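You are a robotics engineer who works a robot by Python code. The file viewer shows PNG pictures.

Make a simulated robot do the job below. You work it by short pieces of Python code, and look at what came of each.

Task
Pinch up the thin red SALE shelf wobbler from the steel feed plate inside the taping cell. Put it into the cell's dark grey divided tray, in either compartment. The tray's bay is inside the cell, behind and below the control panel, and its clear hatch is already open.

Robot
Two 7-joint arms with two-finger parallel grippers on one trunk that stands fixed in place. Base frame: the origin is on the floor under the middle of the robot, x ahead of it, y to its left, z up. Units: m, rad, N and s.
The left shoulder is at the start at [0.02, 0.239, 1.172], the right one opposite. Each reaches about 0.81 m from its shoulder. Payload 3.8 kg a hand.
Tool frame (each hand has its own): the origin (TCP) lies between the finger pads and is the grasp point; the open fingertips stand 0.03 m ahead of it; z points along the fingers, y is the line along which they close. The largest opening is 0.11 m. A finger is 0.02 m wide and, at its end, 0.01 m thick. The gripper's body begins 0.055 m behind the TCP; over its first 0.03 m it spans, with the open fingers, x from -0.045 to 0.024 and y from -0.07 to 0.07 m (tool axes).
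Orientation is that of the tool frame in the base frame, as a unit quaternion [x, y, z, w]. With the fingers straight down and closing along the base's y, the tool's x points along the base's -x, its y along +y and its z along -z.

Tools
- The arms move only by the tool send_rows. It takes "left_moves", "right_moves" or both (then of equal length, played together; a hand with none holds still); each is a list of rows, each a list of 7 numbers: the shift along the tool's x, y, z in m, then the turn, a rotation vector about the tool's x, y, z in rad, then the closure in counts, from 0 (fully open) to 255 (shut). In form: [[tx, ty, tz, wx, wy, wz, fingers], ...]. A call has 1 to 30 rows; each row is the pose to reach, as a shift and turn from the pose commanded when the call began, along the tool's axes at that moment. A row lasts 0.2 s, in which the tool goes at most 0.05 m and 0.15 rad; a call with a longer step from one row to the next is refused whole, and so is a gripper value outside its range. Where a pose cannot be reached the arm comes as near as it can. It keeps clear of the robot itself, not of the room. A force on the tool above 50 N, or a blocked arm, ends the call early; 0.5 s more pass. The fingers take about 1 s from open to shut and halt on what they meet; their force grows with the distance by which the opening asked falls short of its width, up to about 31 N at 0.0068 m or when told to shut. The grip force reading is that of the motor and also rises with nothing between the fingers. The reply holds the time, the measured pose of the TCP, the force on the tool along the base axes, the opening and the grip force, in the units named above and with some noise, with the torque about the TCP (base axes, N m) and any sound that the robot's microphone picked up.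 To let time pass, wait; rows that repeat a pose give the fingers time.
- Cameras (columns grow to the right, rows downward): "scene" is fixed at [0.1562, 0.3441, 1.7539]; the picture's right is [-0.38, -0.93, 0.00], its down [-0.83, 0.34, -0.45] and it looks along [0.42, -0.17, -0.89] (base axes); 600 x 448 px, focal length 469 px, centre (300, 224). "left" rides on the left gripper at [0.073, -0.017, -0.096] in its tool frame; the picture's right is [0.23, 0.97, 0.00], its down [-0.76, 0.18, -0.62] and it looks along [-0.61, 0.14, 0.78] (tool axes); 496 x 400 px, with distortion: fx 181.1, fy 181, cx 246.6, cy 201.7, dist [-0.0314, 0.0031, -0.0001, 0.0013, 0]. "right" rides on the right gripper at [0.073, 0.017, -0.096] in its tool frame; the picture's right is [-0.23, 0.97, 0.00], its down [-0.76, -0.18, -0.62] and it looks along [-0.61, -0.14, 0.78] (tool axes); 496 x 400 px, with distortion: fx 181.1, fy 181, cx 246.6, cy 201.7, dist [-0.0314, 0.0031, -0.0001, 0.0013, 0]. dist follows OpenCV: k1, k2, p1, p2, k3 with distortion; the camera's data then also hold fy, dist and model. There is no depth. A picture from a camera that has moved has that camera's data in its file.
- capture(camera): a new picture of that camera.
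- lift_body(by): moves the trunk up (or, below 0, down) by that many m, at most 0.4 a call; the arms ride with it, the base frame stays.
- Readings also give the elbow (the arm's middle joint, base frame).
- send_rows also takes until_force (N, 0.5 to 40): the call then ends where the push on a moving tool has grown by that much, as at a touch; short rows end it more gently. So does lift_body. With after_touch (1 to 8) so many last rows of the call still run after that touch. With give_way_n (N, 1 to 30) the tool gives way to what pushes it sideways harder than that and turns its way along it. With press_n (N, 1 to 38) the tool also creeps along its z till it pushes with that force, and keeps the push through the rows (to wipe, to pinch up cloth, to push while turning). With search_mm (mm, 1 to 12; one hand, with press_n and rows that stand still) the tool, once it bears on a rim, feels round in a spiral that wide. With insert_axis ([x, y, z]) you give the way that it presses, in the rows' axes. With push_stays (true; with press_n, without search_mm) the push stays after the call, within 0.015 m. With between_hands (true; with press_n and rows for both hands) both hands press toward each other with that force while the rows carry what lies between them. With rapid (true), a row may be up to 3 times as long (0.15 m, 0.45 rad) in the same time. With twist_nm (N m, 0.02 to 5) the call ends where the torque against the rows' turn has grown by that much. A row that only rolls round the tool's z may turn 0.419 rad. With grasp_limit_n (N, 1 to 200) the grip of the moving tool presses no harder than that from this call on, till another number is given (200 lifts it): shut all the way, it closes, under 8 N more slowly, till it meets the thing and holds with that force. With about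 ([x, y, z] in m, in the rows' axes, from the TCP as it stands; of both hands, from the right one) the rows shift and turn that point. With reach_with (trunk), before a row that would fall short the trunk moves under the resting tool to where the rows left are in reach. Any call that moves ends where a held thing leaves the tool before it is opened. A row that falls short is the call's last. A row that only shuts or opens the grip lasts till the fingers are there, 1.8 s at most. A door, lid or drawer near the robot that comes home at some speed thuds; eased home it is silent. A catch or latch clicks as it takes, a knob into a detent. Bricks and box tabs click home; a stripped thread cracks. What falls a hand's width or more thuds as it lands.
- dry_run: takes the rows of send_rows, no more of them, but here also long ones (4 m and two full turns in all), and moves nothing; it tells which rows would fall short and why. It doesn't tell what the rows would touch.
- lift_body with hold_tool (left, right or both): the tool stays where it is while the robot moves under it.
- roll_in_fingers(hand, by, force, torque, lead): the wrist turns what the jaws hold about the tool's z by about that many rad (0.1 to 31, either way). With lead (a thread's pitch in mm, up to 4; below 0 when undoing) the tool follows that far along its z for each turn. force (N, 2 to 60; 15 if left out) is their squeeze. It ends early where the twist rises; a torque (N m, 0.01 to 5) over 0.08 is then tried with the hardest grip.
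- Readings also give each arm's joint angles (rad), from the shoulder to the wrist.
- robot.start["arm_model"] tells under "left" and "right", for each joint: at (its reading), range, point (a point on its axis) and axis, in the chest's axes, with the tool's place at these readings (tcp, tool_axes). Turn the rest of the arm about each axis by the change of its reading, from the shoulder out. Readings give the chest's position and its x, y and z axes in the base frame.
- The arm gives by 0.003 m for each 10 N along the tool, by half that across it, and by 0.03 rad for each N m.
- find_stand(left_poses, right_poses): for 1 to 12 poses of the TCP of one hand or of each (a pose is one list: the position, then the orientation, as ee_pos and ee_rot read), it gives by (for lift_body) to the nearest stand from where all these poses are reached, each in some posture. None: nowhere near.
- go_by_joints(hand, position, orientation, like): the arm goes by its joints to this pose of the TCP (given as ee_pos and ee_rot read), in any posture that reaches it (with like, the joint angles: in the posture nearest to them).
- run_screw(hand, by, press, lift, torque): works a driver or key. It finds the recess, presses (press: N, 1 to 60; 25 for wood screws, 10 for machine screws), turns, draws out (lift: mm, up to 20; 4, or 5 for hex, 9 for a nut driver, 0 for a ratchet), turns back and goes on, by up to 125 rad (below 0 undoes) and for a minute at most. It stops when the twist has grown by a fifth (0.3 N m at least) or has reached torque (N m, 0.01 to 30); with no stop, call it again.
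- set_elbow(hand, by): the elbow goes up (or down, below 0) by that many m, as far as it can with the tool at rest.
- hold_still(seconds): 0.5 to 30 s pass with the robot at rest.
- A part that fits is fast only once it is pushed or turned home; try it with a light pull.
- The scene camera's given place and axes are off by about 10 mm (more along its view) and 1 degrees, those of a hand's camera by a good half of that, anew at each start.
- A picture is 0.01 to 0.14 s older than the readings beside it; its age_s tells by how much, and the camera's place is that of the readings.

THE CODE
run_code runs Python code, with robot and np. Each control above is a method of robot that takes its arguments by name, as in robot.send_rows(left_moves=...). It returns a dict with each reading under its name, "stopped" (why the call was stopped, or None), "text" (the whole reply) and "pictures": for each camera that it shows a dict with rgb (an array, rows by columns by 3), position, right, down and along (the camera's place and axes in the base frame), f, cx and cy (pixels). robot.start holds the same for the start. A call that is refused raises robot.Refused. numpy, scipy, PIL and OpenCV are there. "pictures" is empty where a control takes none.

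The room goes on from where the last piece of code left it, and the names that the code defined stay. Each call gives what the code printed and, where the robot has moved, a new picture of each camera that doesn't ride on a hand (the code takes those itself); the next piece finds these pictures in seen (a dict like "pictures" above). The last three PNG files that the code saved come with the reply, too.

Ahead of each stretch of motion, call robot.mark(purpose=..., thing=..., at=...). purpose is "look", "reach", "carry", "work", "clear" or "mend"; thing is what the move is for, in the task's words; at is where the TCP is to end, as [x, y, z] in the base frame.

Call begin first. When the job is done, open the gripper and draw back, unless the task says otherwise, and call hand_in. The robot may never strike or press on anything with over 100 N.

Request:
begin()

```text
The code runs in /workdir/runs/start0.
t: 0.0
left_ee_pos: [0.4864, 0.3631, 1.1327]
left_ee_rot: [0.001, 1.0, 0.001, 0.001]
left_contact_force: [-0.2, 0.4, 0.5]
left_torque: [0.04, -0.01, 0.02]
left_gripper_width: 0.1102
left_grasp_force: 0.1
left_joint angles: [1.634, 0.906, -1.182, 1.44, 1.552, -2.011, 0.538]
left_elbow: [0.2389, 0.4748, 1.1955]
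right_ee_pos: [0.3313, -0.5593, 1.1141]
right_ee_rot: [0.0, 1.0, -0.001, 0.0]
right_contact_force: [0.2, -0.3, 0.1]
right_torque: [0.01, 0.03, -0.03]
right_gripper_width: 0.1099
right_grasp_force: 0.0
right_joint angles: [0.035, 1.655, 0.288, 1.648, 1.684, -1.887, 0.106]
right_elbow: [0.0468, -0.5591, 1.2088]
trunk travel left (down, up): [-0.268, 0.302]
chest position: [0.0008, 0.0005, 1.1723]
chest axes: [[1.0, 0.0, 0.0], [0.0, 1.0, 0.0], [0.0, 0.0, 1.0]]
at 0 s; pictures: scene
```

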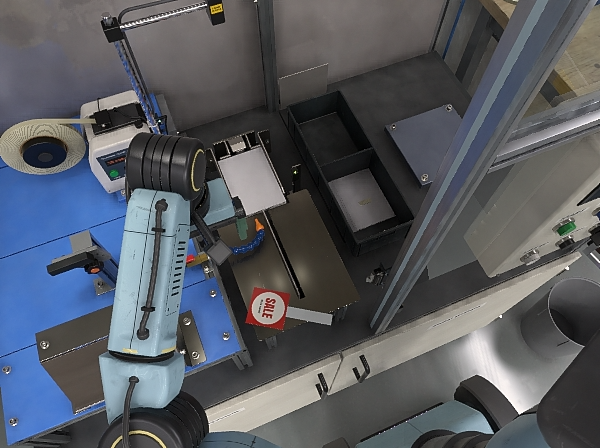

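```python
from PIL import Image
import cv2
print(robot.start.keys())
print(robot.start['text'])
def show(p,name,scale=2,crop=None):
    im=Image.fromarray(p['rgb'])
    if crop: im=im.crop(crop)
    im=im.resize((int(im.width*scale),int(im.height*scale)),Image.LANCZOS); im.save(name)
s=robot.capture(camera='scene')['pictures']['scene']
l=robot.capture(camera='left')['pictures']['left']
r=robot.capture(camera='right')['pictures']['right']
for p in (s,l,r): print({k:v for k,v in p.items() if k!='rgb'})
show(s,'s.png',2.5);show(l,'l.png',2.5);show(r,'r.png',2.5)
print(robot.start['arm_model'])
```

```text
dict_keys(['stopped', 'text', 't', 'left_ee_pos', 'left_ee_rot', 'left_contact_force', 'left_torque', 'left_gripper_width', 'left_grasp_force', 'left_joint angles', 'left_elbow', 'right_ee_pos', 'right_ee_rot', 'right_contact_force', 'right_torque', 'right_gripper_width', 'right_grasp_force', 'right_joint angles', 'right_elbow', 'trunk travel left (down, up)', 'chest position', 'chest axes', 'pictures', 'arm_model'])
t: 0.0
left_ee_pos: [0.4864, 0.3631, 1.1327]
left_ee_rot: [0.001, 1.0, 0.001, 0.001]
left_contact_force: [-0.2, 0.4, 0.5]
left_torque: [0.04, -0.01, 0.02]
left_gripper_width: 0.1102
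left_grasp_force: 0.1
left_joint angles: [1.634, 0.906, -1.182, 1.44, 1.552, -2.011, 0.538]
left_elbow: [0.2389, 0.4748, 1.1955]
right_ee_pos: [0.3313, -0.5593, 1.1141]
right_ee_rot: [0.0, 1.0, -0.001, 0.0]
right_contact_force: [0.2, -0.3, 0.1]
right_torque: [0.01, 0.03, -0.03]
right_gripper_width: 0.1099
right_grasp_force: 0.0
right_joint angles: [0.035, 1.655, 0.288, 1.648, 1.684, -1.887, 0.106]
right_elbow: [0.0468, -0.5591, 1.2088]
trunk travel left (down, up): [-0.268, 0.302]
chest position: [0.0008, 0.0005, 1.1723]
chest axes: [[1.0, 0.0, 0.0], [0.0, 1.0, 0.0], [0.0, 0.0, 1.0]]
{'position': array([0.1562, 0.3441, 1.7539]), 'right': array([-0.3772, -0.9261,  0.    ]), 'down': array([-0.8259,  0.3364, -0.4524]), 'along': array([ 0.419 , -0.1707, -0.8918]), 'f': 469.4, 'cx': 300.0, 'cy': 224.0, 'age_s': 0.037}
{'position': array([0.4138, 0.3467, 1.2291]), 'right': array([-2.282e-01,  9.737e-01,  6.000e-04]), 'down': array([0.7613, 0.178 , 0.6234]), 'along': array([ 0.6069,  0.1426, -0.7819]), 'f': 181.1, 'cx': 246.6, 'cy': 201.7, 'fy': 181.0, 'dist': array([-0.0314,  0.0031, -0.0001,  0.0013,  0.    ]), 'model': 'radial', 'age_s': 0.034}
{'position': array([ 0.2576, -0.541 ,  1.2087]), 'right': array([0.2278, 0.9737, 0.    ]), 'down': array([ 0.7609, -0.1781,  0.624 ]), 'along': array([ 0.6076, -0.1422, -0.7815]), 'f': 181.1, 'cx': 246.6, 'cy': 201.7, 'fy': 181.0, 'dist': array([-0.0314,  0.0031, -0.0001,  0.0013,  0.    ]), 'model': 'radial', 'age_s': 0.035}
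{'left': {'at': [1.6331, 0.90583, -1.18176, 1.43937, 1.55125, -2.0101, 0.53669], 'range': [[-1.15192, 2.96706], [-0.40143, 2.56563], [-2.56563, 2.56563], [0.03491, 2.51327], [-2.86234, 2.86234], [-2.00713, 2.00713], [-3.00197, 3.00197]], 'point': [[0.02, 0.1698, 0.0], [0.02, 0.2388, 0.0], [0.0796, 0.3149, 0.0037], [0.2394, 0.4756, 0.0249], [0.3288, 0.4568, 0.0649], [0.4861, 0.3631, 0.151], [0.4862, 0.3632, 0.096]], 'axis': [[0.0, -1.0, 0.0], [-0.0622, 0.0, 0.9981], [-0.6159, -0.7869, -0.0384], [0.3555, -0.2341, -0.9049], [-0.7777, 0.4629, -0.4252], [-0.5114, -0.8594, -0.0002], [-0.0001, -0.0002, 1.0]], 'slides': [False, False, False, False, False, False, False], 'tcp': [0.4862, 0.3632, -0.039], 'tool_axes': [[-1.0, 0.0, -0.0001], [0.0, 1.0, 0.0002], [0.0001, 0.0002, -1.0]]}, 'right': {'at': [0.0356, 1.65457, 0.28815, 1.64742, 1.68354, -1.886, 0.10559], 'range': [[-1.15192, 2.96706], [-0.40143, 2.56563], [-2.56563, 2.56563], [0.03491, 2.51327], [-2.86234, 2.86234], [-2.00713, 2.00713], [-3.00197, 3.00197]], 'point': [[0.02, -0.1698, 0.0], [0.02, -0.2388, 0.0], [0.0197, -0.3352, 0.0081], [0.0471, -0.5594, 0.0364], [0.1392, -0.5792, 0.0691], [0.3305, -0.559, 0.1318], [0.3305, -0.559, 0.0768]], 'axis': [[0.0, -1.0, 0.0], [-0.9994, 0.0, -0.0357], [-0.003, -0.9965, 0.0837], [-0.3181, 0.0803, 0.9446], [0.9455, 0.0999, 0.3099], [0.1049, -0.9945, 0.0007], [0.0, -0.0007, -1.0]], 'slides': [False, False, False, False, False, False, False], 'tcp': [0.3305, -0.5591, -0.0582], 'tool_axes': [[-1.0, 0.0005, 0.0], [0.0005, 1.0, -0.0007], [0.0, -0.0007, -1.0]]}}
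at 0 s; pictures: s.png, l.png, r.png
```

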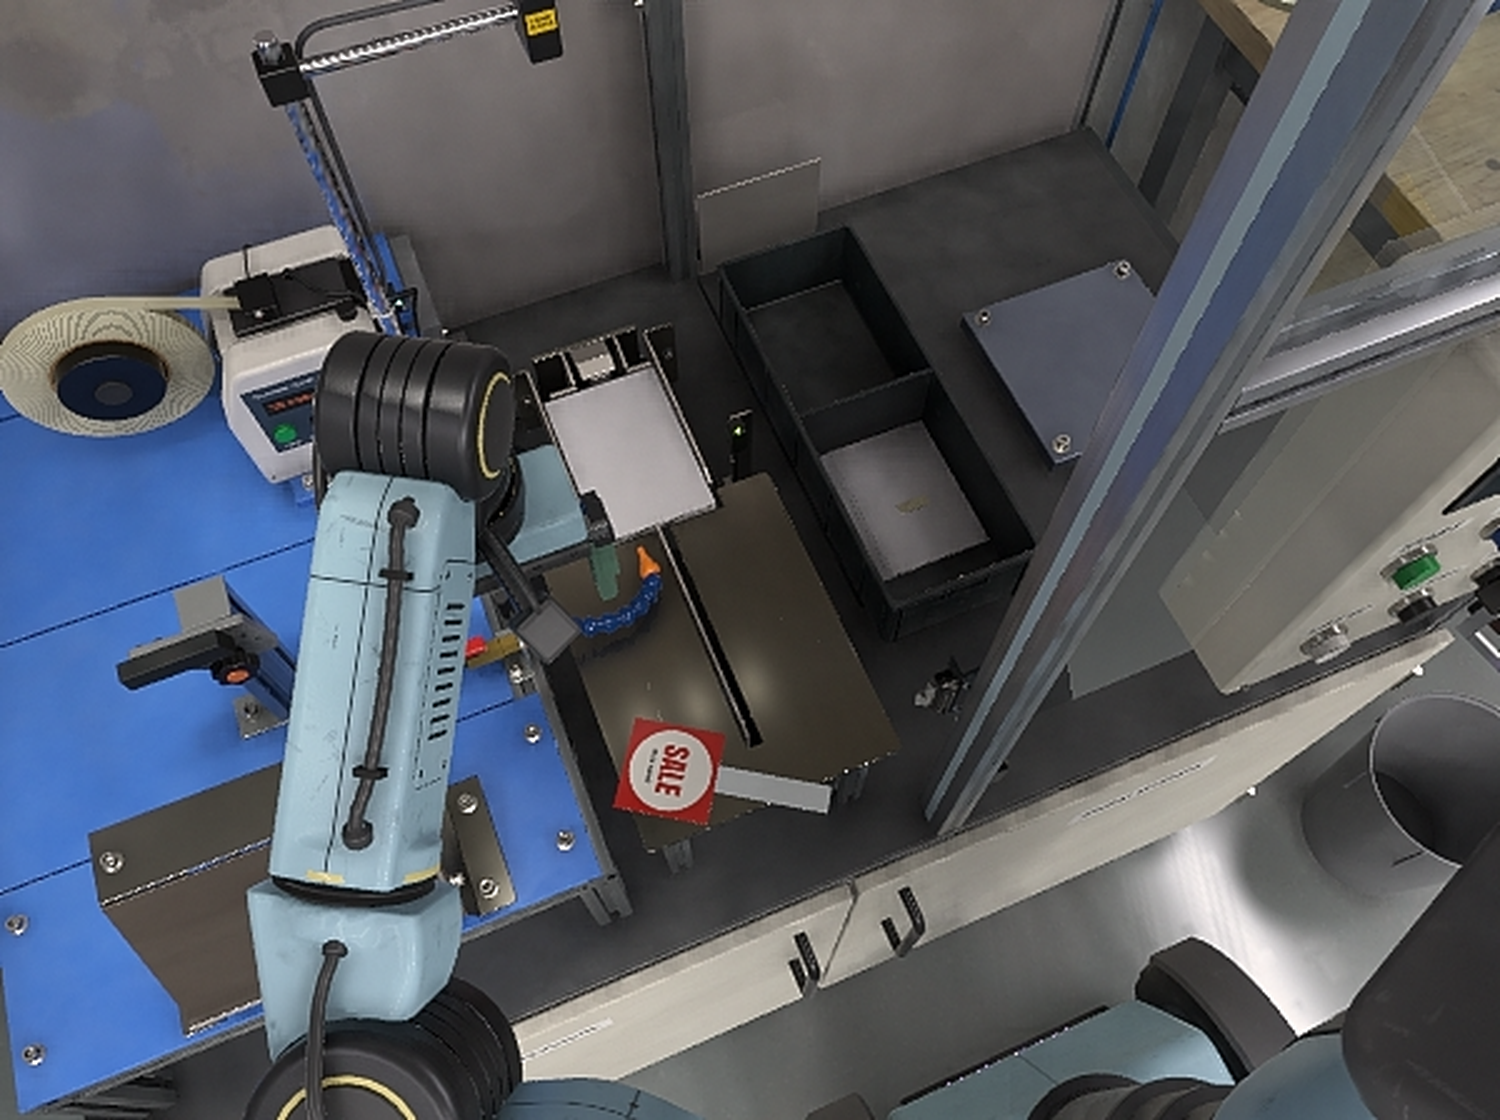

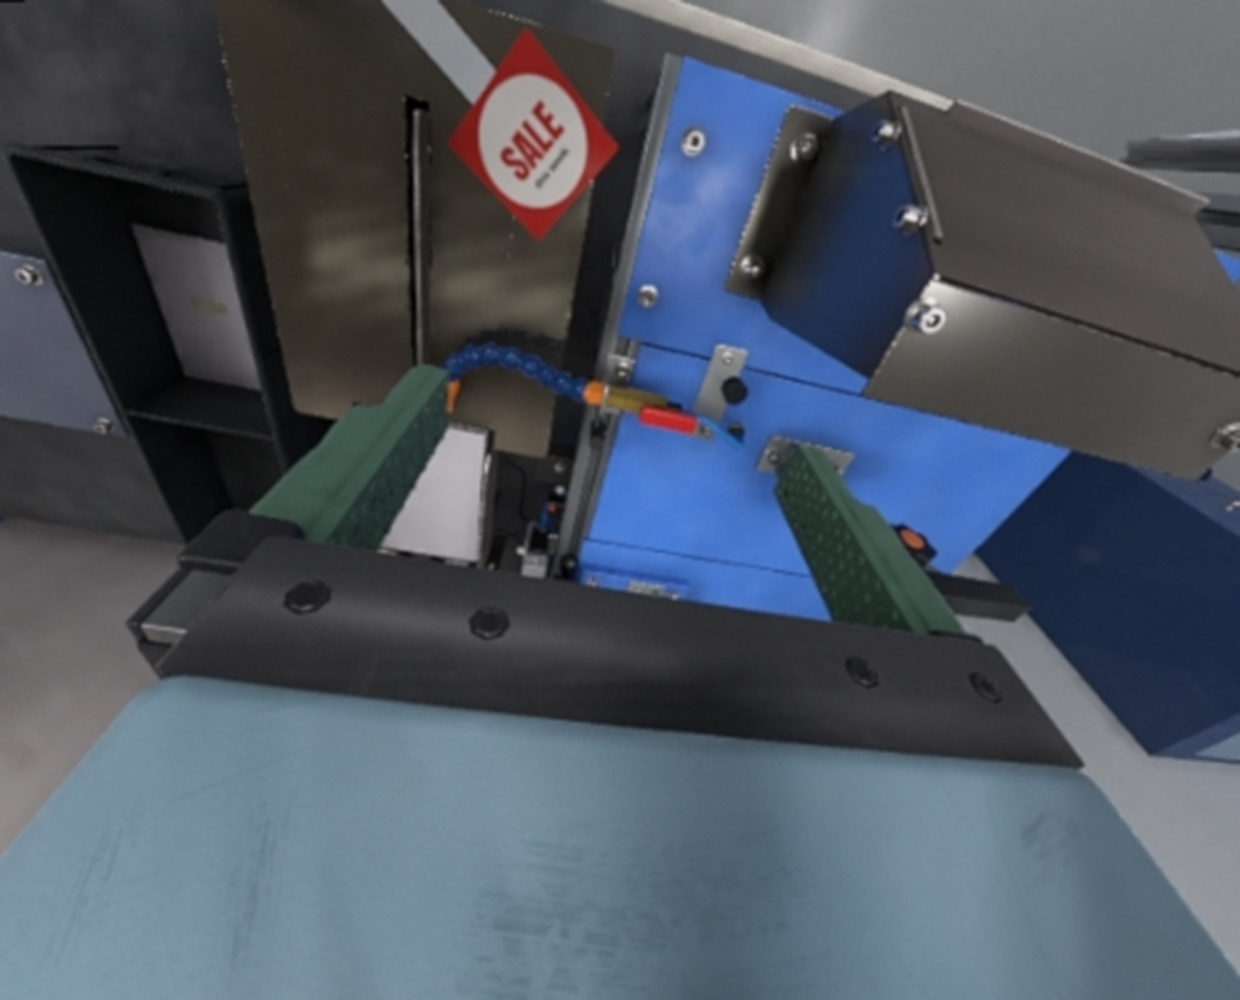

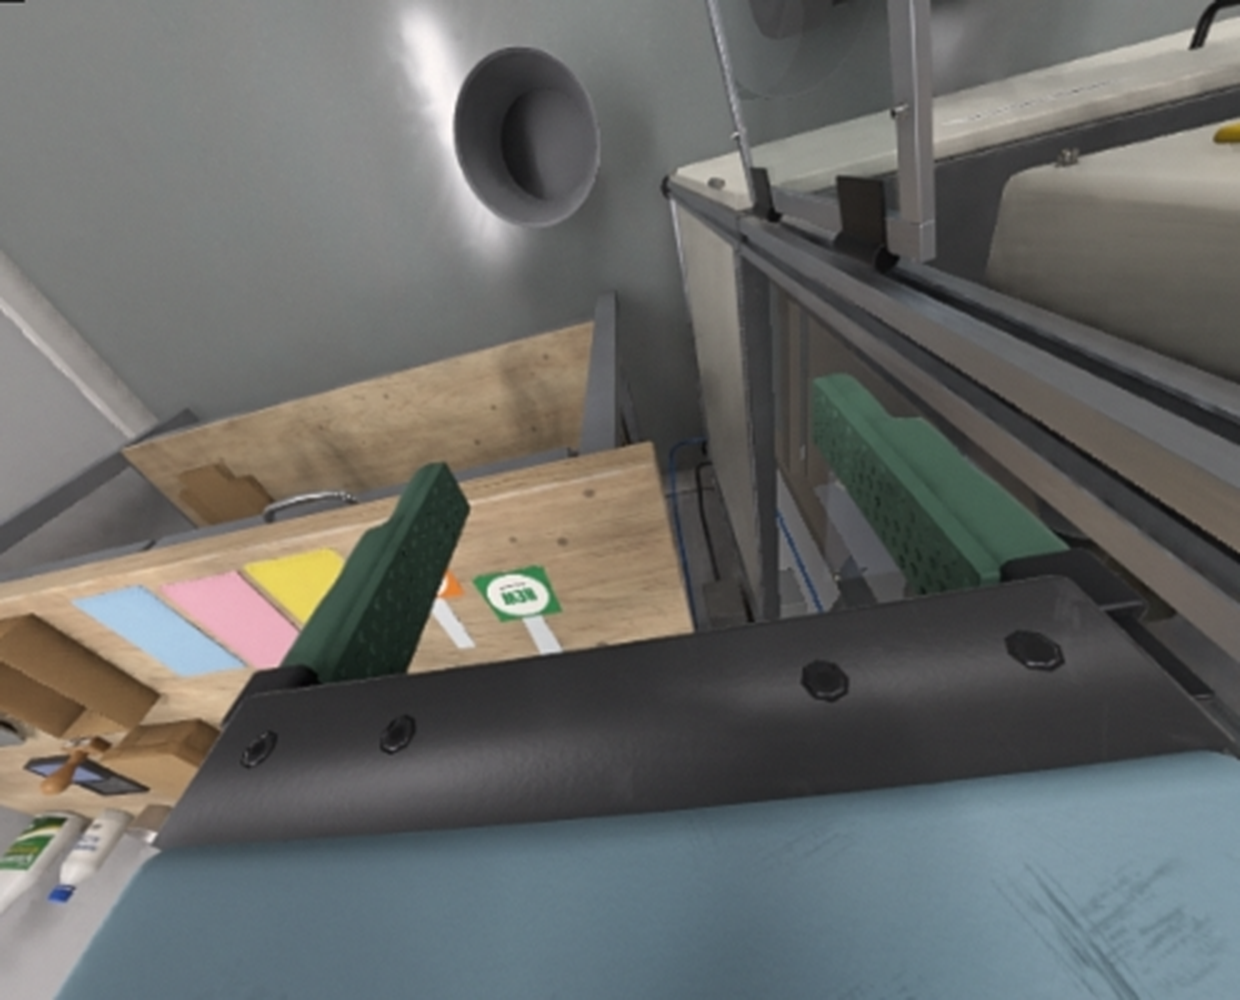

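```python
def avg(cam,n=8):
    ps=[robot.capture(camera=cam)['pictures'][cam] for i in range(n)]
    p=dict(ps[0]); p['rgb']=np.mean([q['rgb'] for q in ps],0).round().astype(np.uint8)
    for k in ('position','right','down','along'): p[k]=np.mean([q[k] for q in ps],0)
    return p
from PIL import ImageDraw
def zoom(p,name,crop,scale=8,step=10,gamma=1.0,marks=None):
    a=p['rgb']
    if gamma!=1: a=(255*(a/255.)**gamma).astype(np.uint8)
    im=Image.fromarray(a).crop(crop); im=im.resize((int(im.width*scale),int(im.height*scale)),Image.BICUBIC)
    d=ImageDraw.Draw(im)
    for x in range((crop[0]//step+1)*step,crop[2],step):
        X=(x-crop[0]+.5)*scale; d.line([(X,0),(X,8)],fill='yellow'); d.text((X+2,8),str(x),fill='yellow')
        for y in range((crop[1]//step+1)*step,crop[3],step):
            Y=(y-crop[1]+.5)*scale; d.point([(X,Y),(X+1,Y),(X-1,Y),(X,Y+1),(X,Y-1)],fill='yellow')
    for y in range((crop[1]//step+1)*step,crop[3],step):
        Y=(y-crop[1]+.5)*scale; d.line([(0,Y),(8,Y)],fill='yellow'); d.text((10,Y-5),str(y),fill='yellow')
    if marks is not None:
        for (x,y) in marks:
            X=(x-crop[0]+.5)*scale;Y=(y-crop[1]+.5)*scale
            d.ellipse([X-3,Y-3,X+3,Y+3],outline='lime')
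    im.save(name)
S0=avg('scene');L0=avg('left');R0=avg('right')
zoom(S0,'a.png',(225,240,400,365),8,gamma=0.75)
zoom(L0,'b.png',(80,0,280,190),6,gamma=0.75)
zoom(S0,'c.png',(260,50,480,300),5,gamma=0.55)
```

```text
at 0 s; pictures: a.png, b.png, c.png
```

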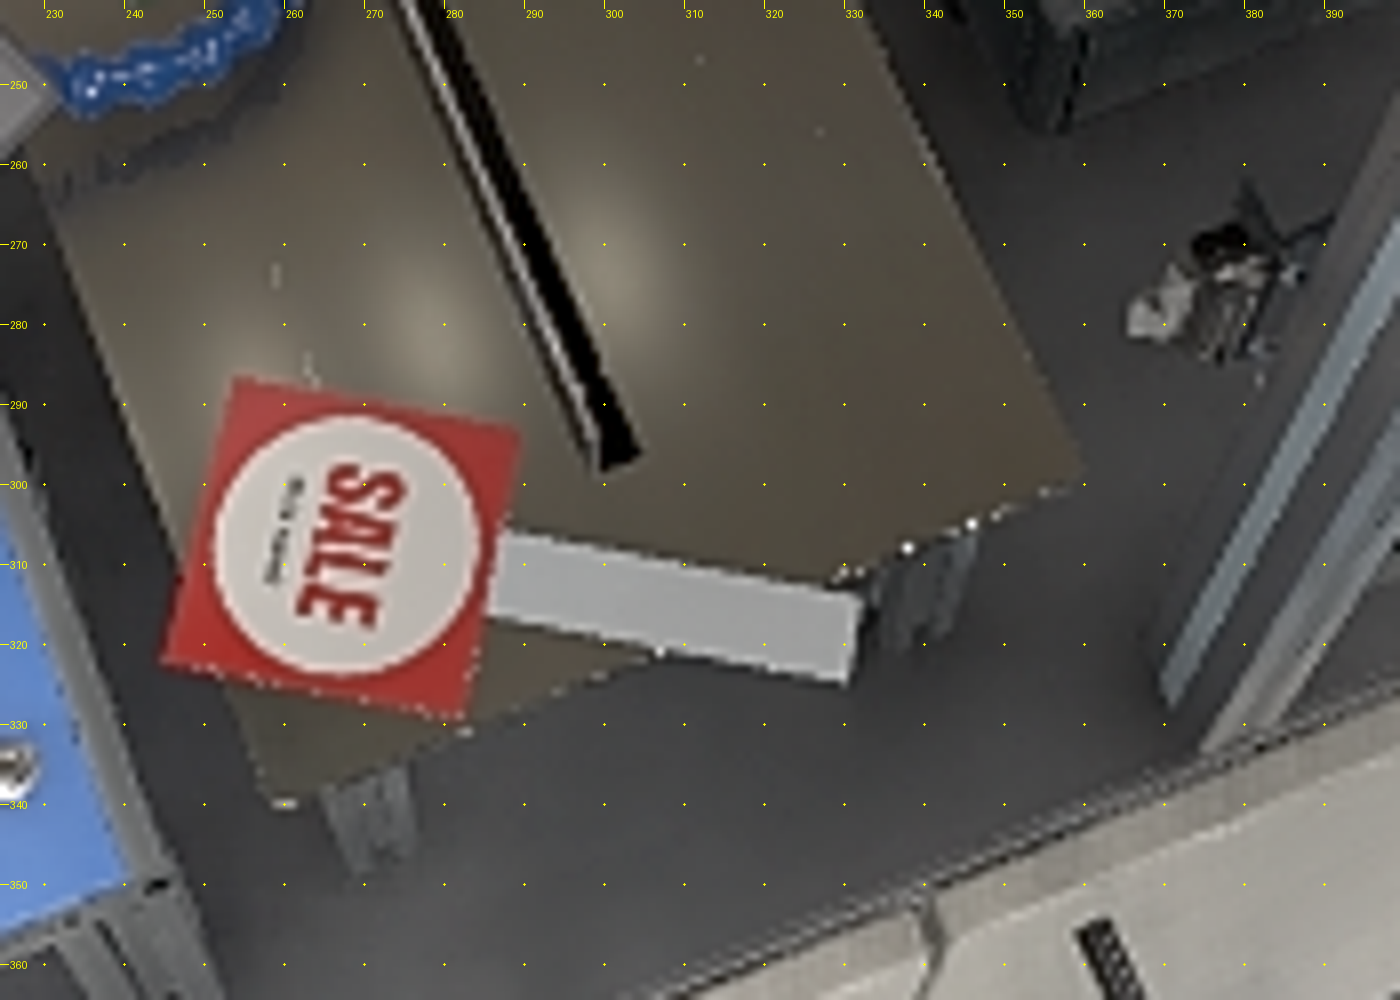

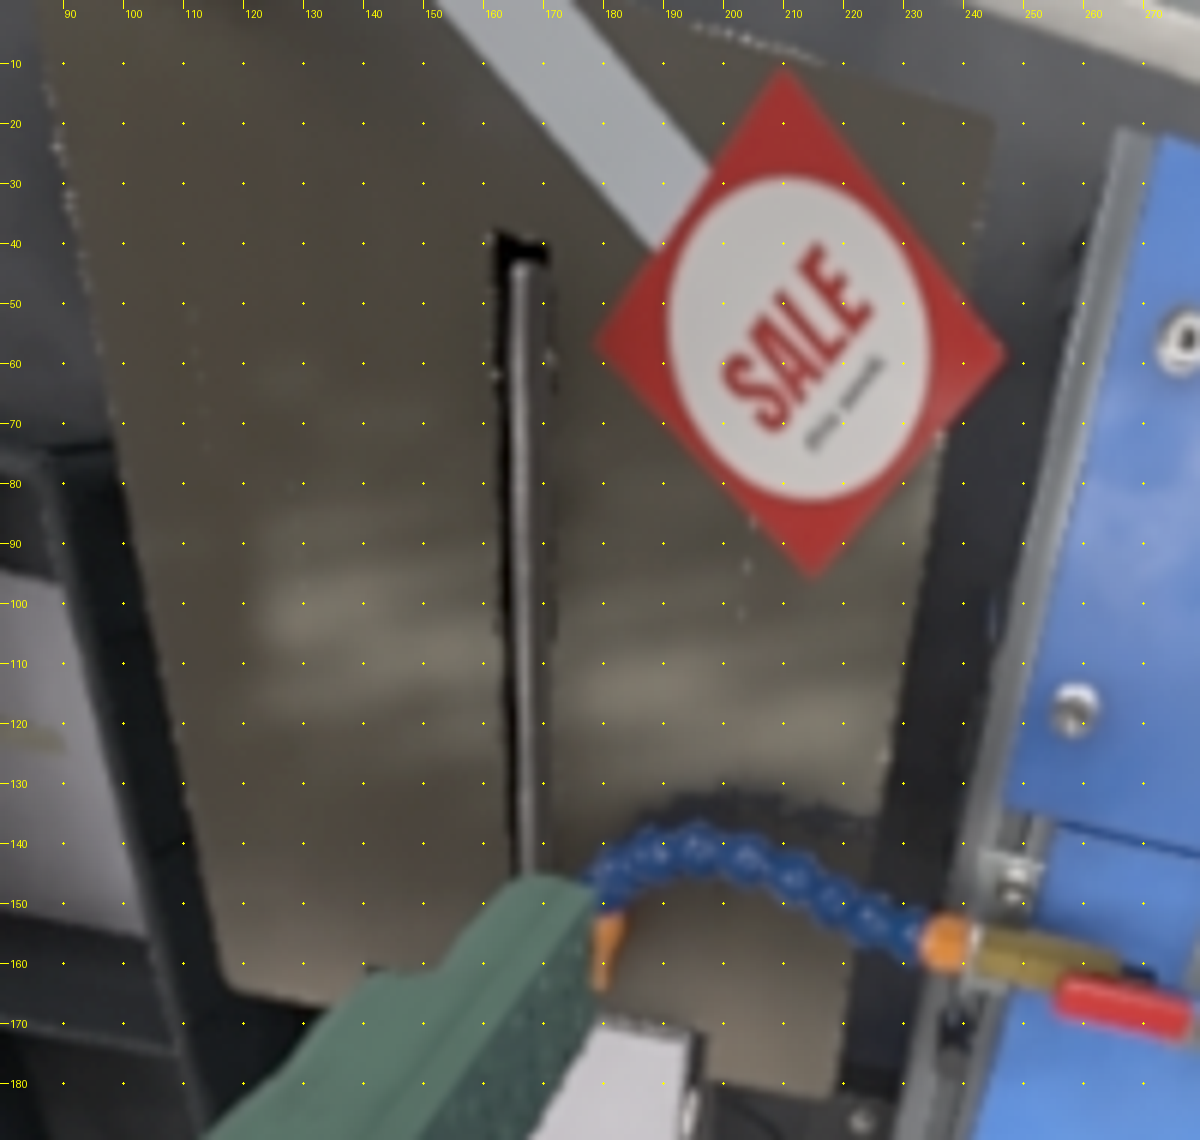

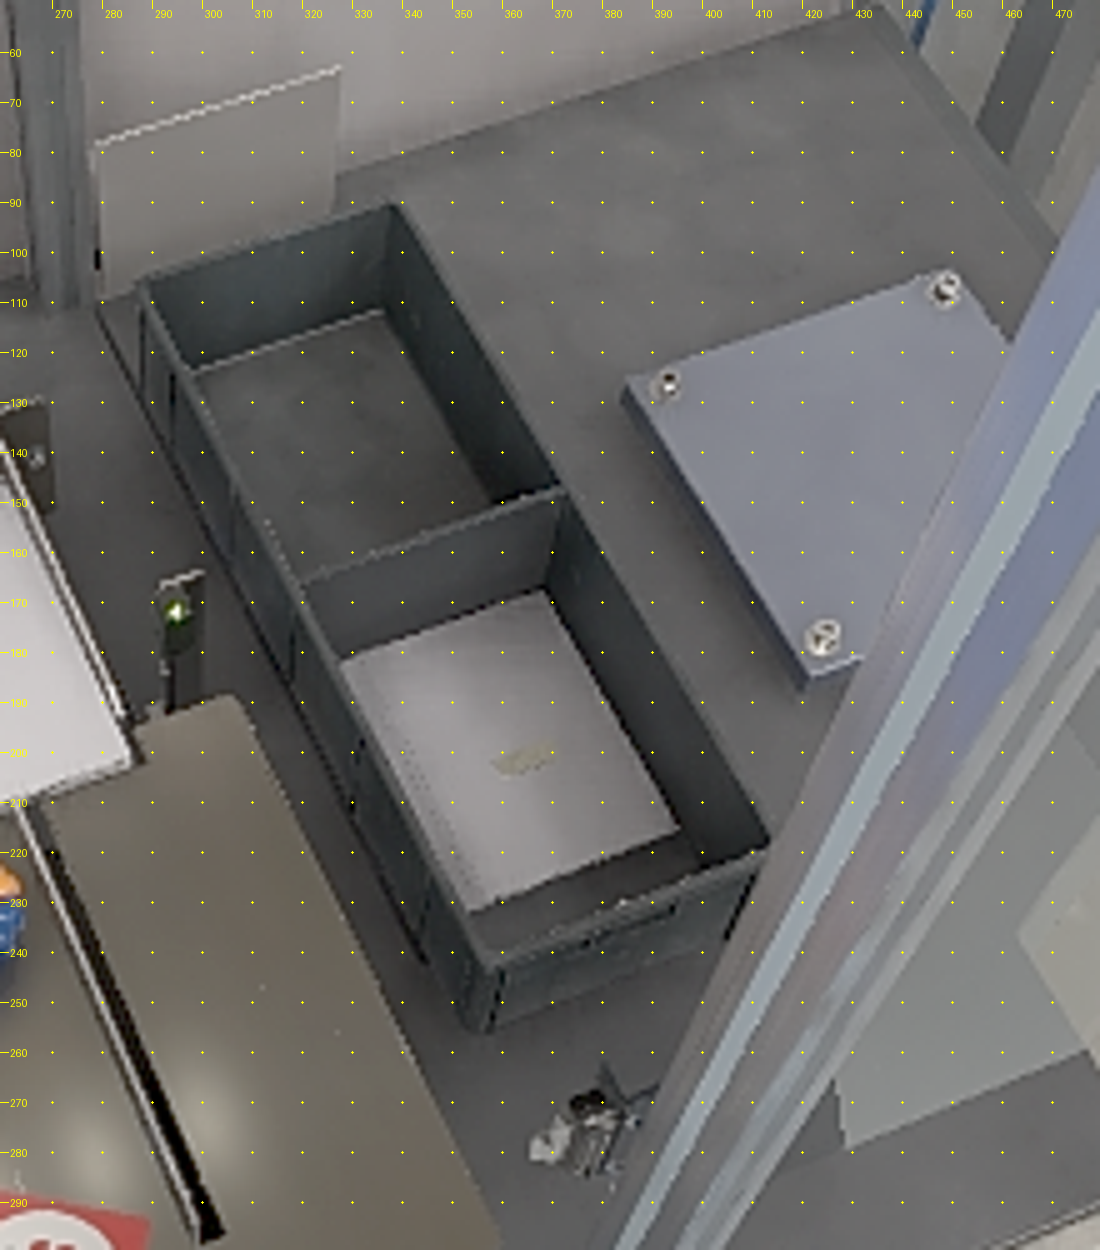

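```python
def ray(p,u,v):
    if 'dist' in p:
        K=np.array([[p['f'],0,p['cx']],[0,p['fy'],p['cy']],[0,0,1]])
        x,y=cv2.undistortPointsIter(np.array([[[u,v]]],float),K,np.array(p['dist']),None,None,(3,100,1e-9))[0,0]
    else: x,y=(u-p['cx'])/p['f'],(v-p['cy'])/p['f']
    d=x*p['right']+y*p['down']+p['along']; return np.array(p['position']),d/np.linalg.norm(d)
def proj(p,X):
    d=np.array(X,float)-p['position']; c=np.array([d@p['right'],d@p['down'],d@p['along']])
    if 'dist' in p:
        K=np.array([[p['f'],0,p['cx']],[0,p['fy'],p['cy']],[0,0,1]])
        return cv2.projectPoints(c[None],np.zeros(3),np.zeros(3),K,np.array(p['dist']))[0][0,0]
    return np.array([p['cx']+p['f']*c[0]/c[2],p['cy']+p['f']*c[1]/c[2]])
def tri(*obs):
    A=np.zeros((3,3));b=np.zeros(3);rs=[]
    for p,(u,v) in obs:
        o,d=ray(p,u,v);M=np.eye(3)-np.outer(d,d);A+=M;b+=M@o;rs.append((o,M))
    X=np.linalg.solve(A,b); return X,[round(float(np.linalg.norm(M@(X-o))),4) for o,M in rs]
def onz(p,uv,z):
    o,d=ray(p,*uv); return o+d*(z-o[2])/d[2]
np.set_printoptions(precision=4,suppress=True)
pairs={'cardA(far)':((253.6,286.3),(214.8,96.3)),'cardB':((289.8,292.9),(178,56.7)),'cardC(near)':((282.5,329.5),(210,10)),'cardD':((244.4,322.3),(247.5,58.3)),
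'plateNL':((258.5,340.3),(245.3,18.8)),'slotR':((304.5,296),(162,38)),'plateFR':((306,188.5),(117,164))}
for k,(a,b) in pairs.items(): print(k,*tri((S0,a),(L0,b)))
zoom(L0,'b.png',(0,40,160,240),6,gamma=0.5)
zoom(S0,'a.png',(170,180,300,380),6,gamma=0.7)
zoom(L0,'c.png',(200,0,400,250),5,gamma=0.7)
```

```text
cardA(far) [0.4703 0.3101 0.8954] [0.0031, 0.0031]
cardB [0.4302 0.2519 0.9012] [0.0026, 0.0026]
cardC(near) [0.3717 0.2894 0.8915] [0.0022, 0.0022]
cardD [0.4114 0.3499 0.8881] [0.0025, 0.0025]
plateNL [0.3698 0.3369 0.889 ] [0.0025, 0.0025]
slotR [0.4141 0.2288 0.8995] [0.0019, 0.0019]
plateFR [0.62   0.142  0.9201] [0.0004, 0.0004]
at 0 s; pictures: b.png, a.png, c.png
```

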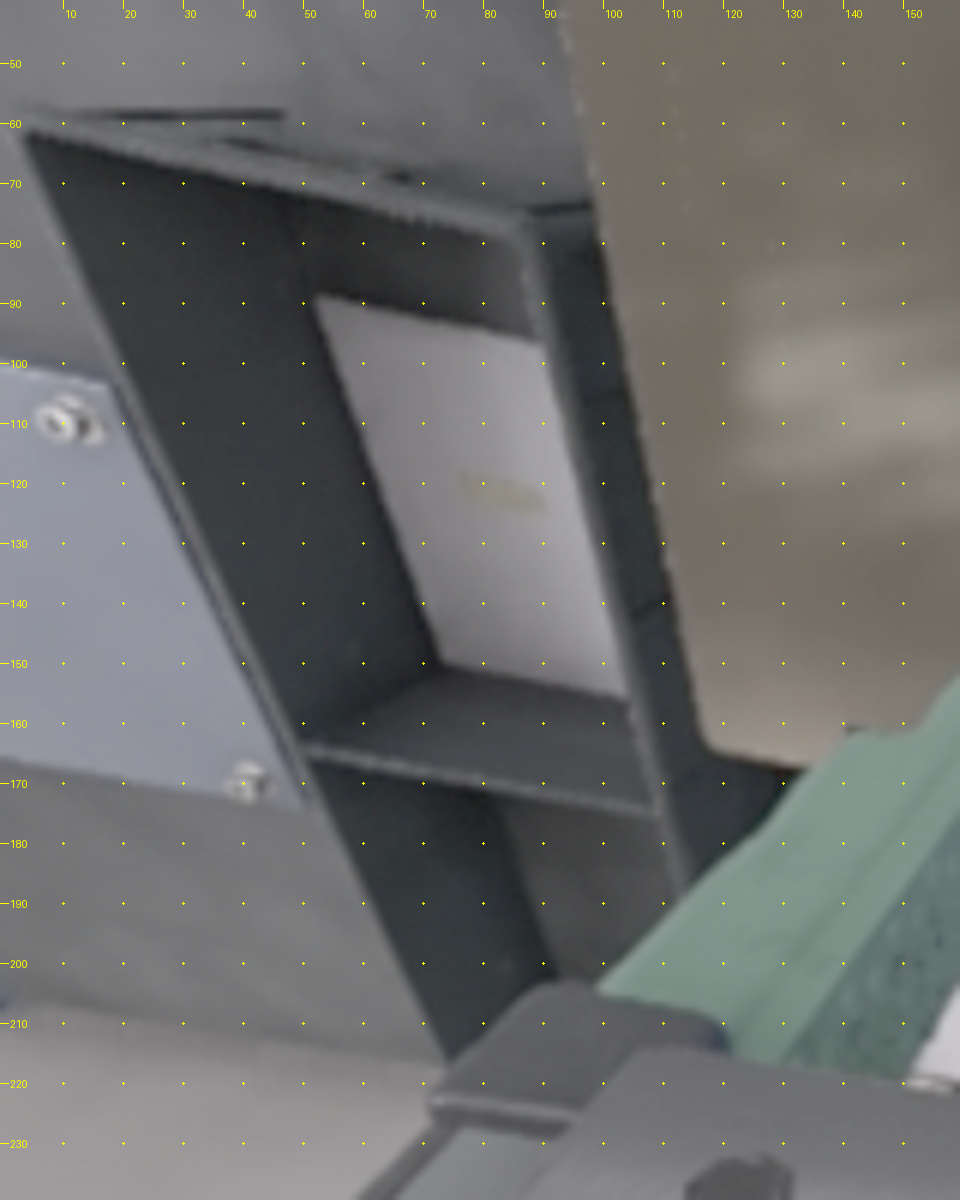

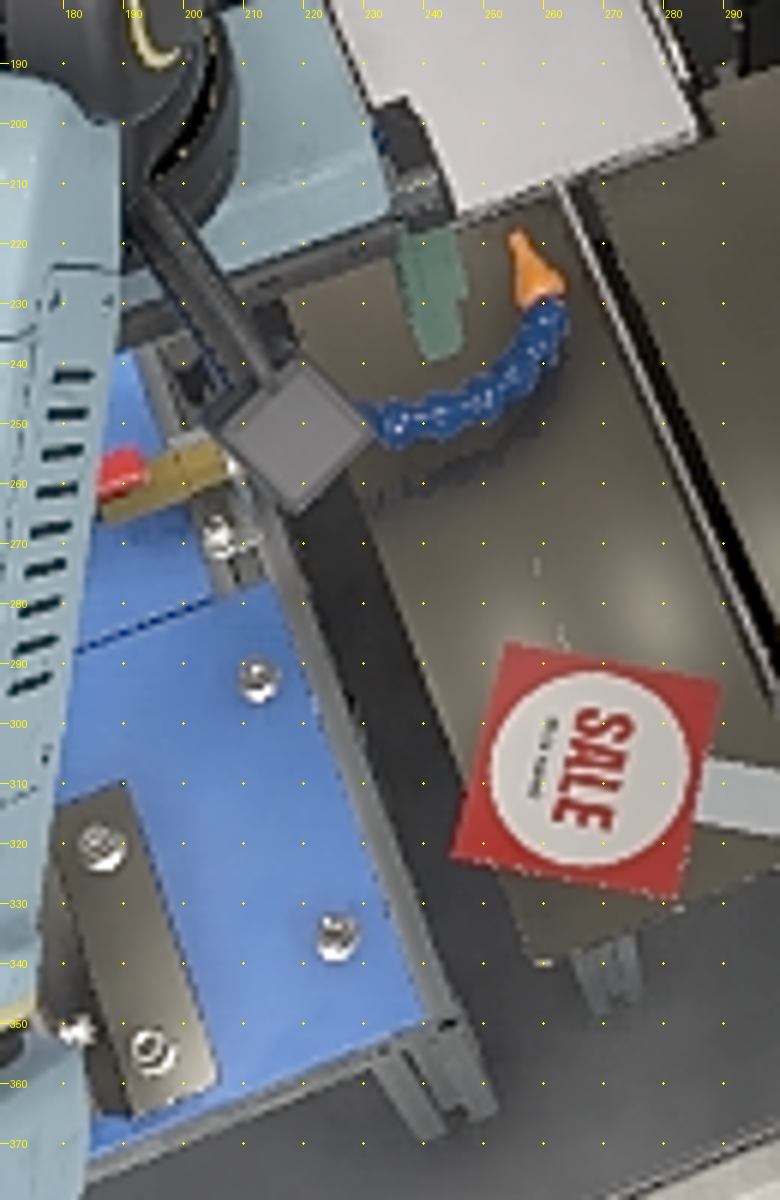

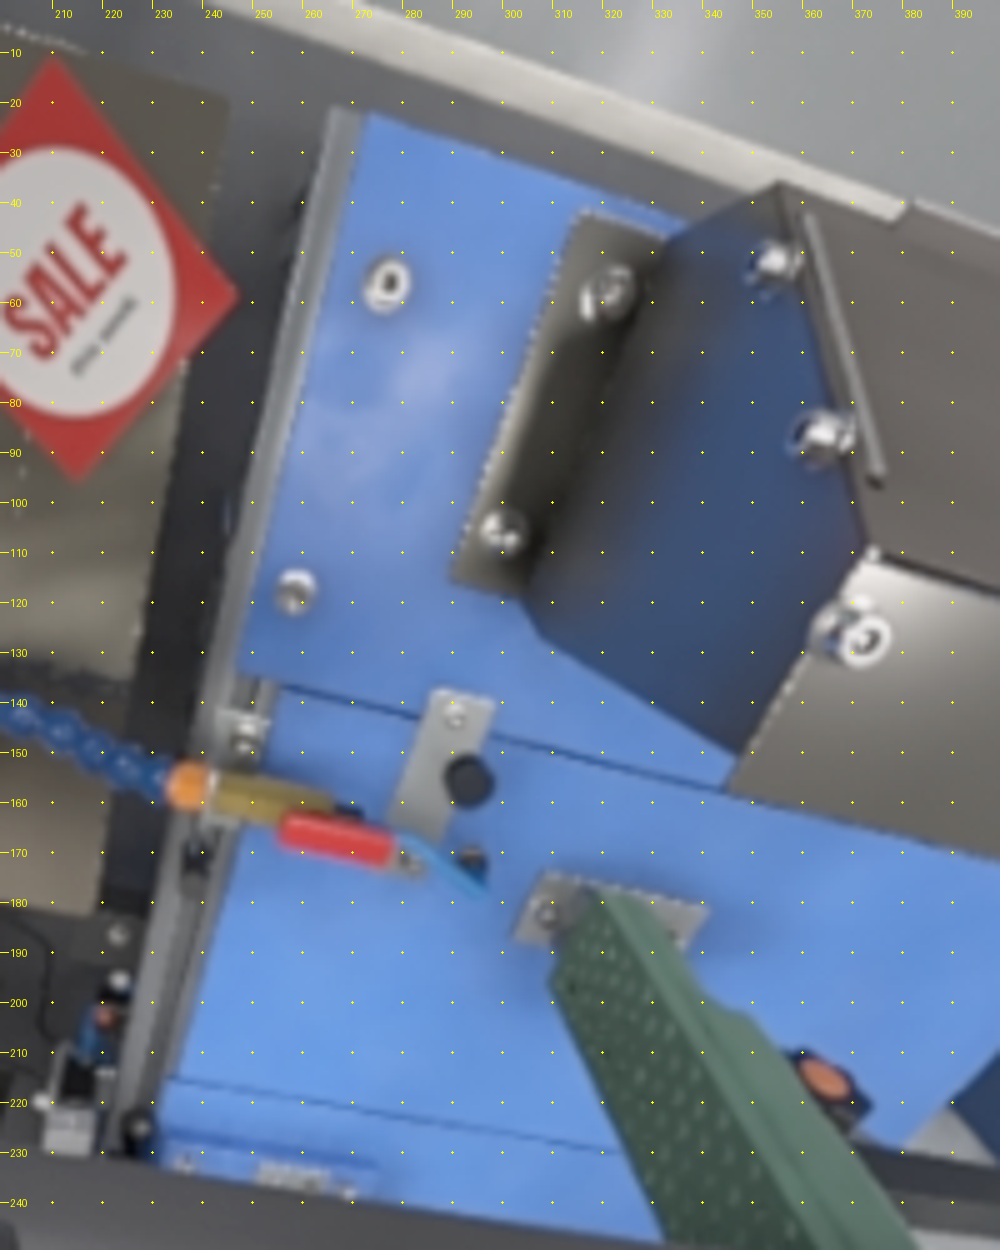

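```python
from scipy.spatial.transform import Rotation as Rot
from scipy.optimize import least_squares
st=robot.start
P0=np.array(st['left_ee_pos']);Rl0=Rot.from_quat(st['left_ee_rot']).as_matrix()
tips=[[x,y,0.03] for y in (-0.065,-0.055,0.055,0.065) for x in (-0.01,0.01)]
ml=[proj(L0,P0+Rl0@t) for t in tips]; ms=[proj(S0,P0+Rl0@t) for t in tips]+[proj(S0,L0['position'])]
for t,a,b in zip(tips,ml,ms): print(t,a,b)
zoom(L0,'a.png',(90,130,200,230),9,marks=ml,gamma=.8)
zoom(L0,'b.png',(290,160,400,270),9,marks=ml,gamma=.8)
zoom(S0,'c.png',(190,180,280,280),9,marks=ms,gamma=.8)
```

```text
[-0.01, -0.065, 0.03] [163.0265 170.5305] [244.9624 222.8947]
[0.01, -0.065, 0.03] [161.7962 146.7041] [249.2013 233.6288]
[-0.01, -0.055, 0.03] [175.8576 173.0372] [238.8689 225.0403]
[0.01, -0.055, 0.03] [175.7821 149.6301] [243.0473 235.8248]
[-0.01, 0.055, 0.03] [304.0652 198.3083] [169.8973 249.3258]
[0.01, 0.055, 0.03] [314.3582 179.3426] [173.3679 260.689 ]
[-0.01, 0.065, 0.03] [314.4439 200.372 ] [163.445  251.5977]
[0.01, 0.065, 0.03] [325.4455 181.7767] [166.8472 263.0159]
at 0 s; pictures: a.png, b.png, c.png
```

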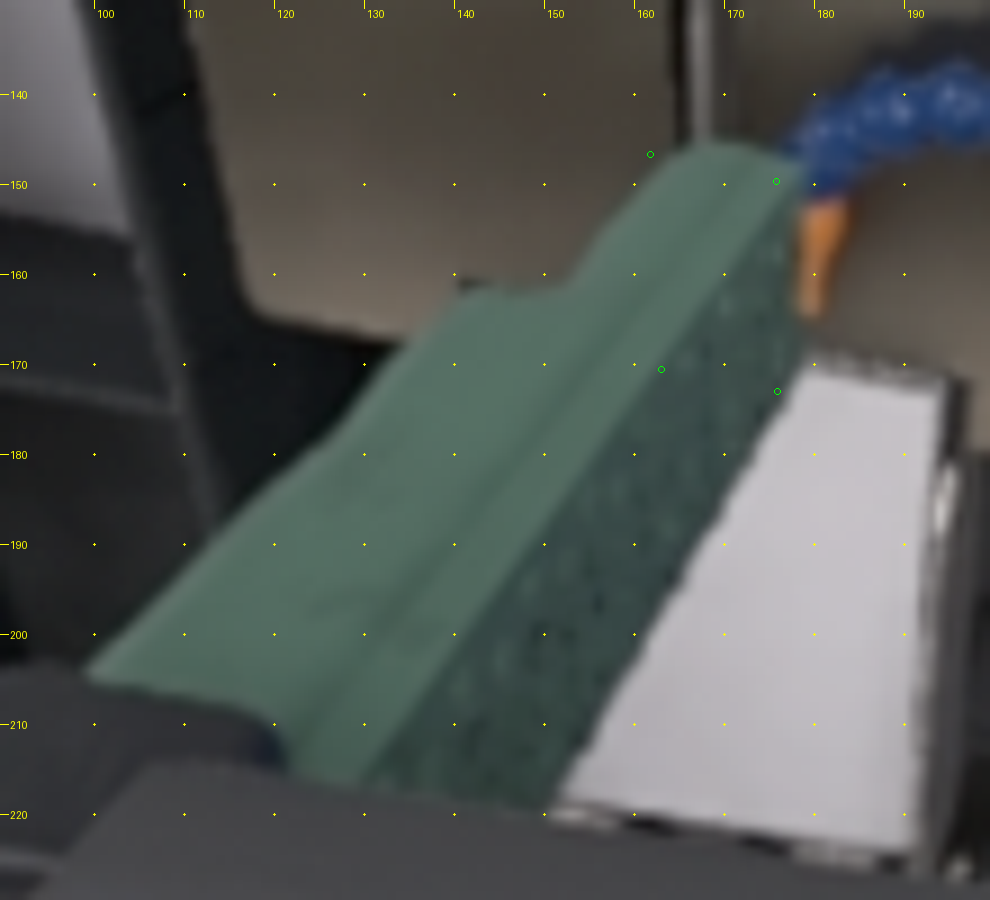

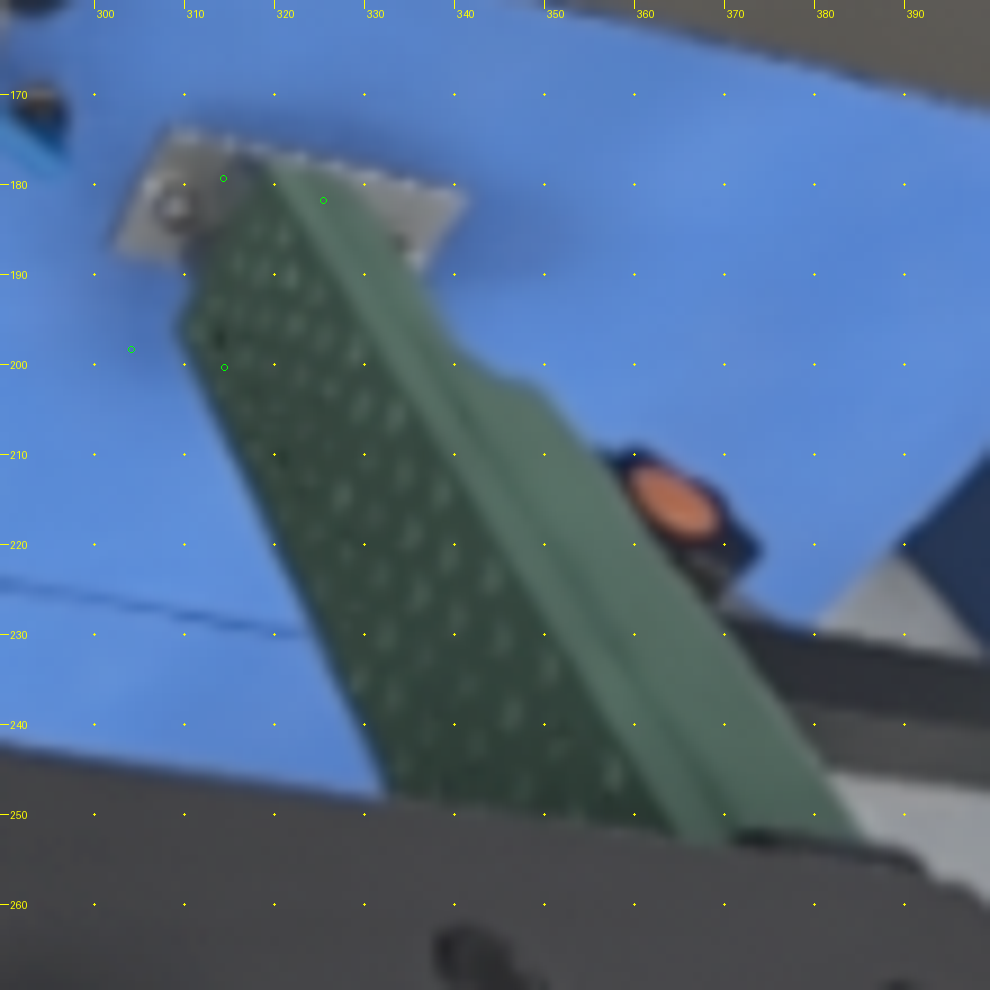

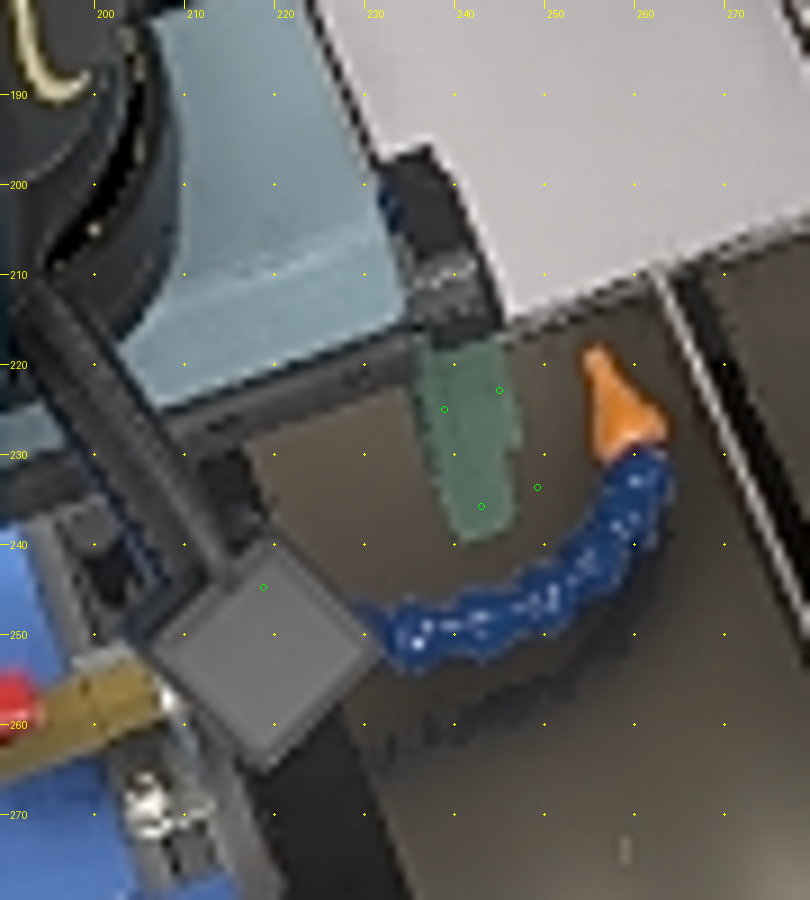

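```python
def camM(p): return np.array([p['right'],p['down'],p['along']]).T
def fix(p,d):
    M=camM(p); q=dict(p); q['position']=p['position']+M@d[:3]
    M2=M@Rot.from_rotvec(d[3:]).as_matrix(); q['right'],q['down'],q['along']=M2.T; return q
views={'S0':('s',S0),'L0':('l',L0)}
obs={k:{'S0':a,'L0':b} for k,(a,b) in {
'A':((253.6,286.3),(214.8,96.3)),'B':((289.8,292.9),(178,56.7)),'C':((282.5,329.5),(210,10)),'D':((244.4,322.3),(247.5,58.3)),
'pNL':((258.5,340.3),(245.3,18.8)),'slotR':((304.5,296),(162,38)),'pFR':((306,188.5),(117,164)),
'tNR':((413.5,219),(1,60)),'tNL':((356.5,241.5),(87.5,77)),'tDR':((371.5,147),(49.5,164)),'tDL':((320,166),(109,175)),
'papNR':((395.5,215.5),(51.5,88.5)),'papFR':((368,167.5),(72.5,150)),'b1':((424.3,177),(9.5,109.5)),'b2':((393.3,126),(40,170)),
'bb1':((225.5,335.5),(277.3,56)),'bb2':((212.3,292.7),(258.5,117.7)),'bl1':((240,349.5),(273.5,21.5)),'bl2':((215,276.8),(246.7,134)),
'br1':((205.5,359.5),(316,41)),'br2':((190.5,309.5),(289.5,115.5)),'noz':((255.5,218),(179.5,164.5)),'hb':((44.5,344.5),(372.5,127.5))}.items()}
groups=[['A','B','C','D','pNL','slotR','pFR'],['tNR','tNL','tDR','tDL'],['papNR','papFR'],['b1','b2'],['bb1','bb2'],['bl1','bl2'],['br1','br2']]
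known=[('L0',P0+Rl0@np.array(t),uv) for t,uv in [((0.01,-0.055,0.03),(178.7,147.3)),((-0.01,-0.055,0.03),(178.7,170)),((0.01,0.055,0.03),(318.5,176.7)),((-0.01,0.055,0.03),(308.5,196))]]+[('S0',P0+Rl0@np.array((0.01,-0.055,0.03)),(240.5,240.2))]
def BA():
    names=list(obs)
    X0=np.array([tri(*[(views[v][1],uv) for v,uv in obs[n].items()])[0] for n in names])
    def res(x):
        d={'s':x[:6],'l':x[6:12]}; X=dict(zip(names,x[12:].reshape(-1,3)))
        C={v:fix(p,d[k]) for v,(k,p) in views.items()}
        r=list(x[:3]/[.008,.008,.015])+list(x[3:6]/.012)+list(x[6:9]/.004)+list(x[9:12]/.008)
        for n in names:
            for v,uv in obs[n].items(): r+=list((proj(C[v],X[n])-uv)/.6)
        for v,Xk,uv in known: r+=list((proj(C[v],Xk)-uv)/1.0)
        for g in groups:
            z=np.array([X[n][2] for n in g]); r+=list((z-z.mean())/.001)
        return np.array(r)
    o=least_squares(res,np.r_[np.zeros(12),X0.ravel()],loss='soft_l1',x_scale=.01)
    cov=np.linalg.inv(o.jac.T@o.jac); sd=np.sqrt(np.diag(cov))
    print('cost',o.cost,'ds',o.x[:6],'dl',o.x[6:12])
    X=dict(zip(names,o.x[12:].reshape(-1,3)))
    for i,n in enumerate(names): print(n,X[n],sd[12+3*i:15+3*i])
    return o.x[:6],o.x[6:12],X
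ds,dl,X=BA()
Sf=fix(S0,ds);Lf=fix(L0,dl)
zp=np.mean([X[n][2] for n in groups[0]]); zt=np.mean([X[n][2] for n in groups[1]])
for n,uv in {'stem base far':(287.3,305.6),'stem base near':(285,316.3),'stem end far':(332.4,313.9),'stem end near':(330.6,325),'pNR':(360.5,299.3)}.items(): print(n,onz(Sf,uv,zp))
for n,uv in {'tFL':(287.5,106),'tFR':(338.5,90)}.items(): print(n,onz(Sf,uv,zt))
zoom(S0,'a.png',(350,0,600,350),4,gamma=.7,step=20)
```

```text
cost 72.38129543728068 ds [-0.0014 -0.0062 -0.0024  0.0003  0.007   0.0047] dl [-0.004   0.0011  0.0016 -0.0038  0.0059  0.0036]
A [0.4754 0.3064 0.892 ] [0.0025 0.0018 0.0093]
B [0.4357 0.2466 0.892 ] [0.0019 0.0029 0.0092]
C [0.3758 0.2864 0.8918] [0.0019 0.0021 0.0092]
D [0.415  0.3467 0.892 ] [0.0016 0.0016 0.0092]
pNL [0.3738 0.3338 0.8919] [0.0019 0.0016 0.0092]
slotR [0.419  0.2237 0.8919] [0.0018 0.0034 0.0092]
pFR [0.6407 0.1254 0.8922] [0.0067 0.0061 0.0092]
tNR [ 0.507  -0.0783  0.8363] [0.0046 0.0119 0.0123]
tNL [0.5045 0.0656 0.8357] [0.0041 0.0079 0.0123]
tDR [ 0.7169 -0.079   0.836 ] [0.0098 0.012  0.0123]
tDL [0.7163 0.0595 0.8358] [0.0096 0.0082 0.0123]
papNR [ 0.5618 -0.0771  0.7573] [0.0063 0.0124 0.0155]
papFR [ 0.7123 -0.0781  0.7575] [0.0104 0.0126 0.0155]
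b1 [ 0.6297 -0.1939  0.7624] [0.0084 0.016  0.0158]
b2 [ 0.8013 -0.1965  0.7623] [0.0133 0.0162 0.0158]
bb1 [0.4026 0.3871 0.9015] [0.0016 0.002  0.0097]
bb2 [0.4895 0.3838 0.9015] [0.0029 0.002  0.0098]
bl1 [0.3689 0.3707 0.8992] [0.0019 0.0018 0.0094]
bl2 [0.5205 0.3701 0.8991] [0.0037 0.0019 0.0095]
br1 [0.3746 0.4329 0.9046] [0.0019 0.0029 0.0091]
br2 [0.4731 0.4322 0.9047] [0.0024 0.003  0.0092]
noz [0.6116 0.2523 0.8971] [0.0083 0.0037 0.0142]
hb [0.5635 0.7462 0.7733] [0.0054 0.0104 0.0132]
stem base far [0.4143 0.2606 0.892 ]
stem base near [0.3967 0.2724 0.892 ]
stem end far [0.3667 0.188  0.892 ]
stem end near [0.3487 0.1998 0.892 ]
pNR [0.3721 0.1264 0.892 ]
tFL [0.9129 0.061  0.8359]
tFR [ 0.9121 -0.0804  0.8359]
at 0 s; pictures: a.png
```

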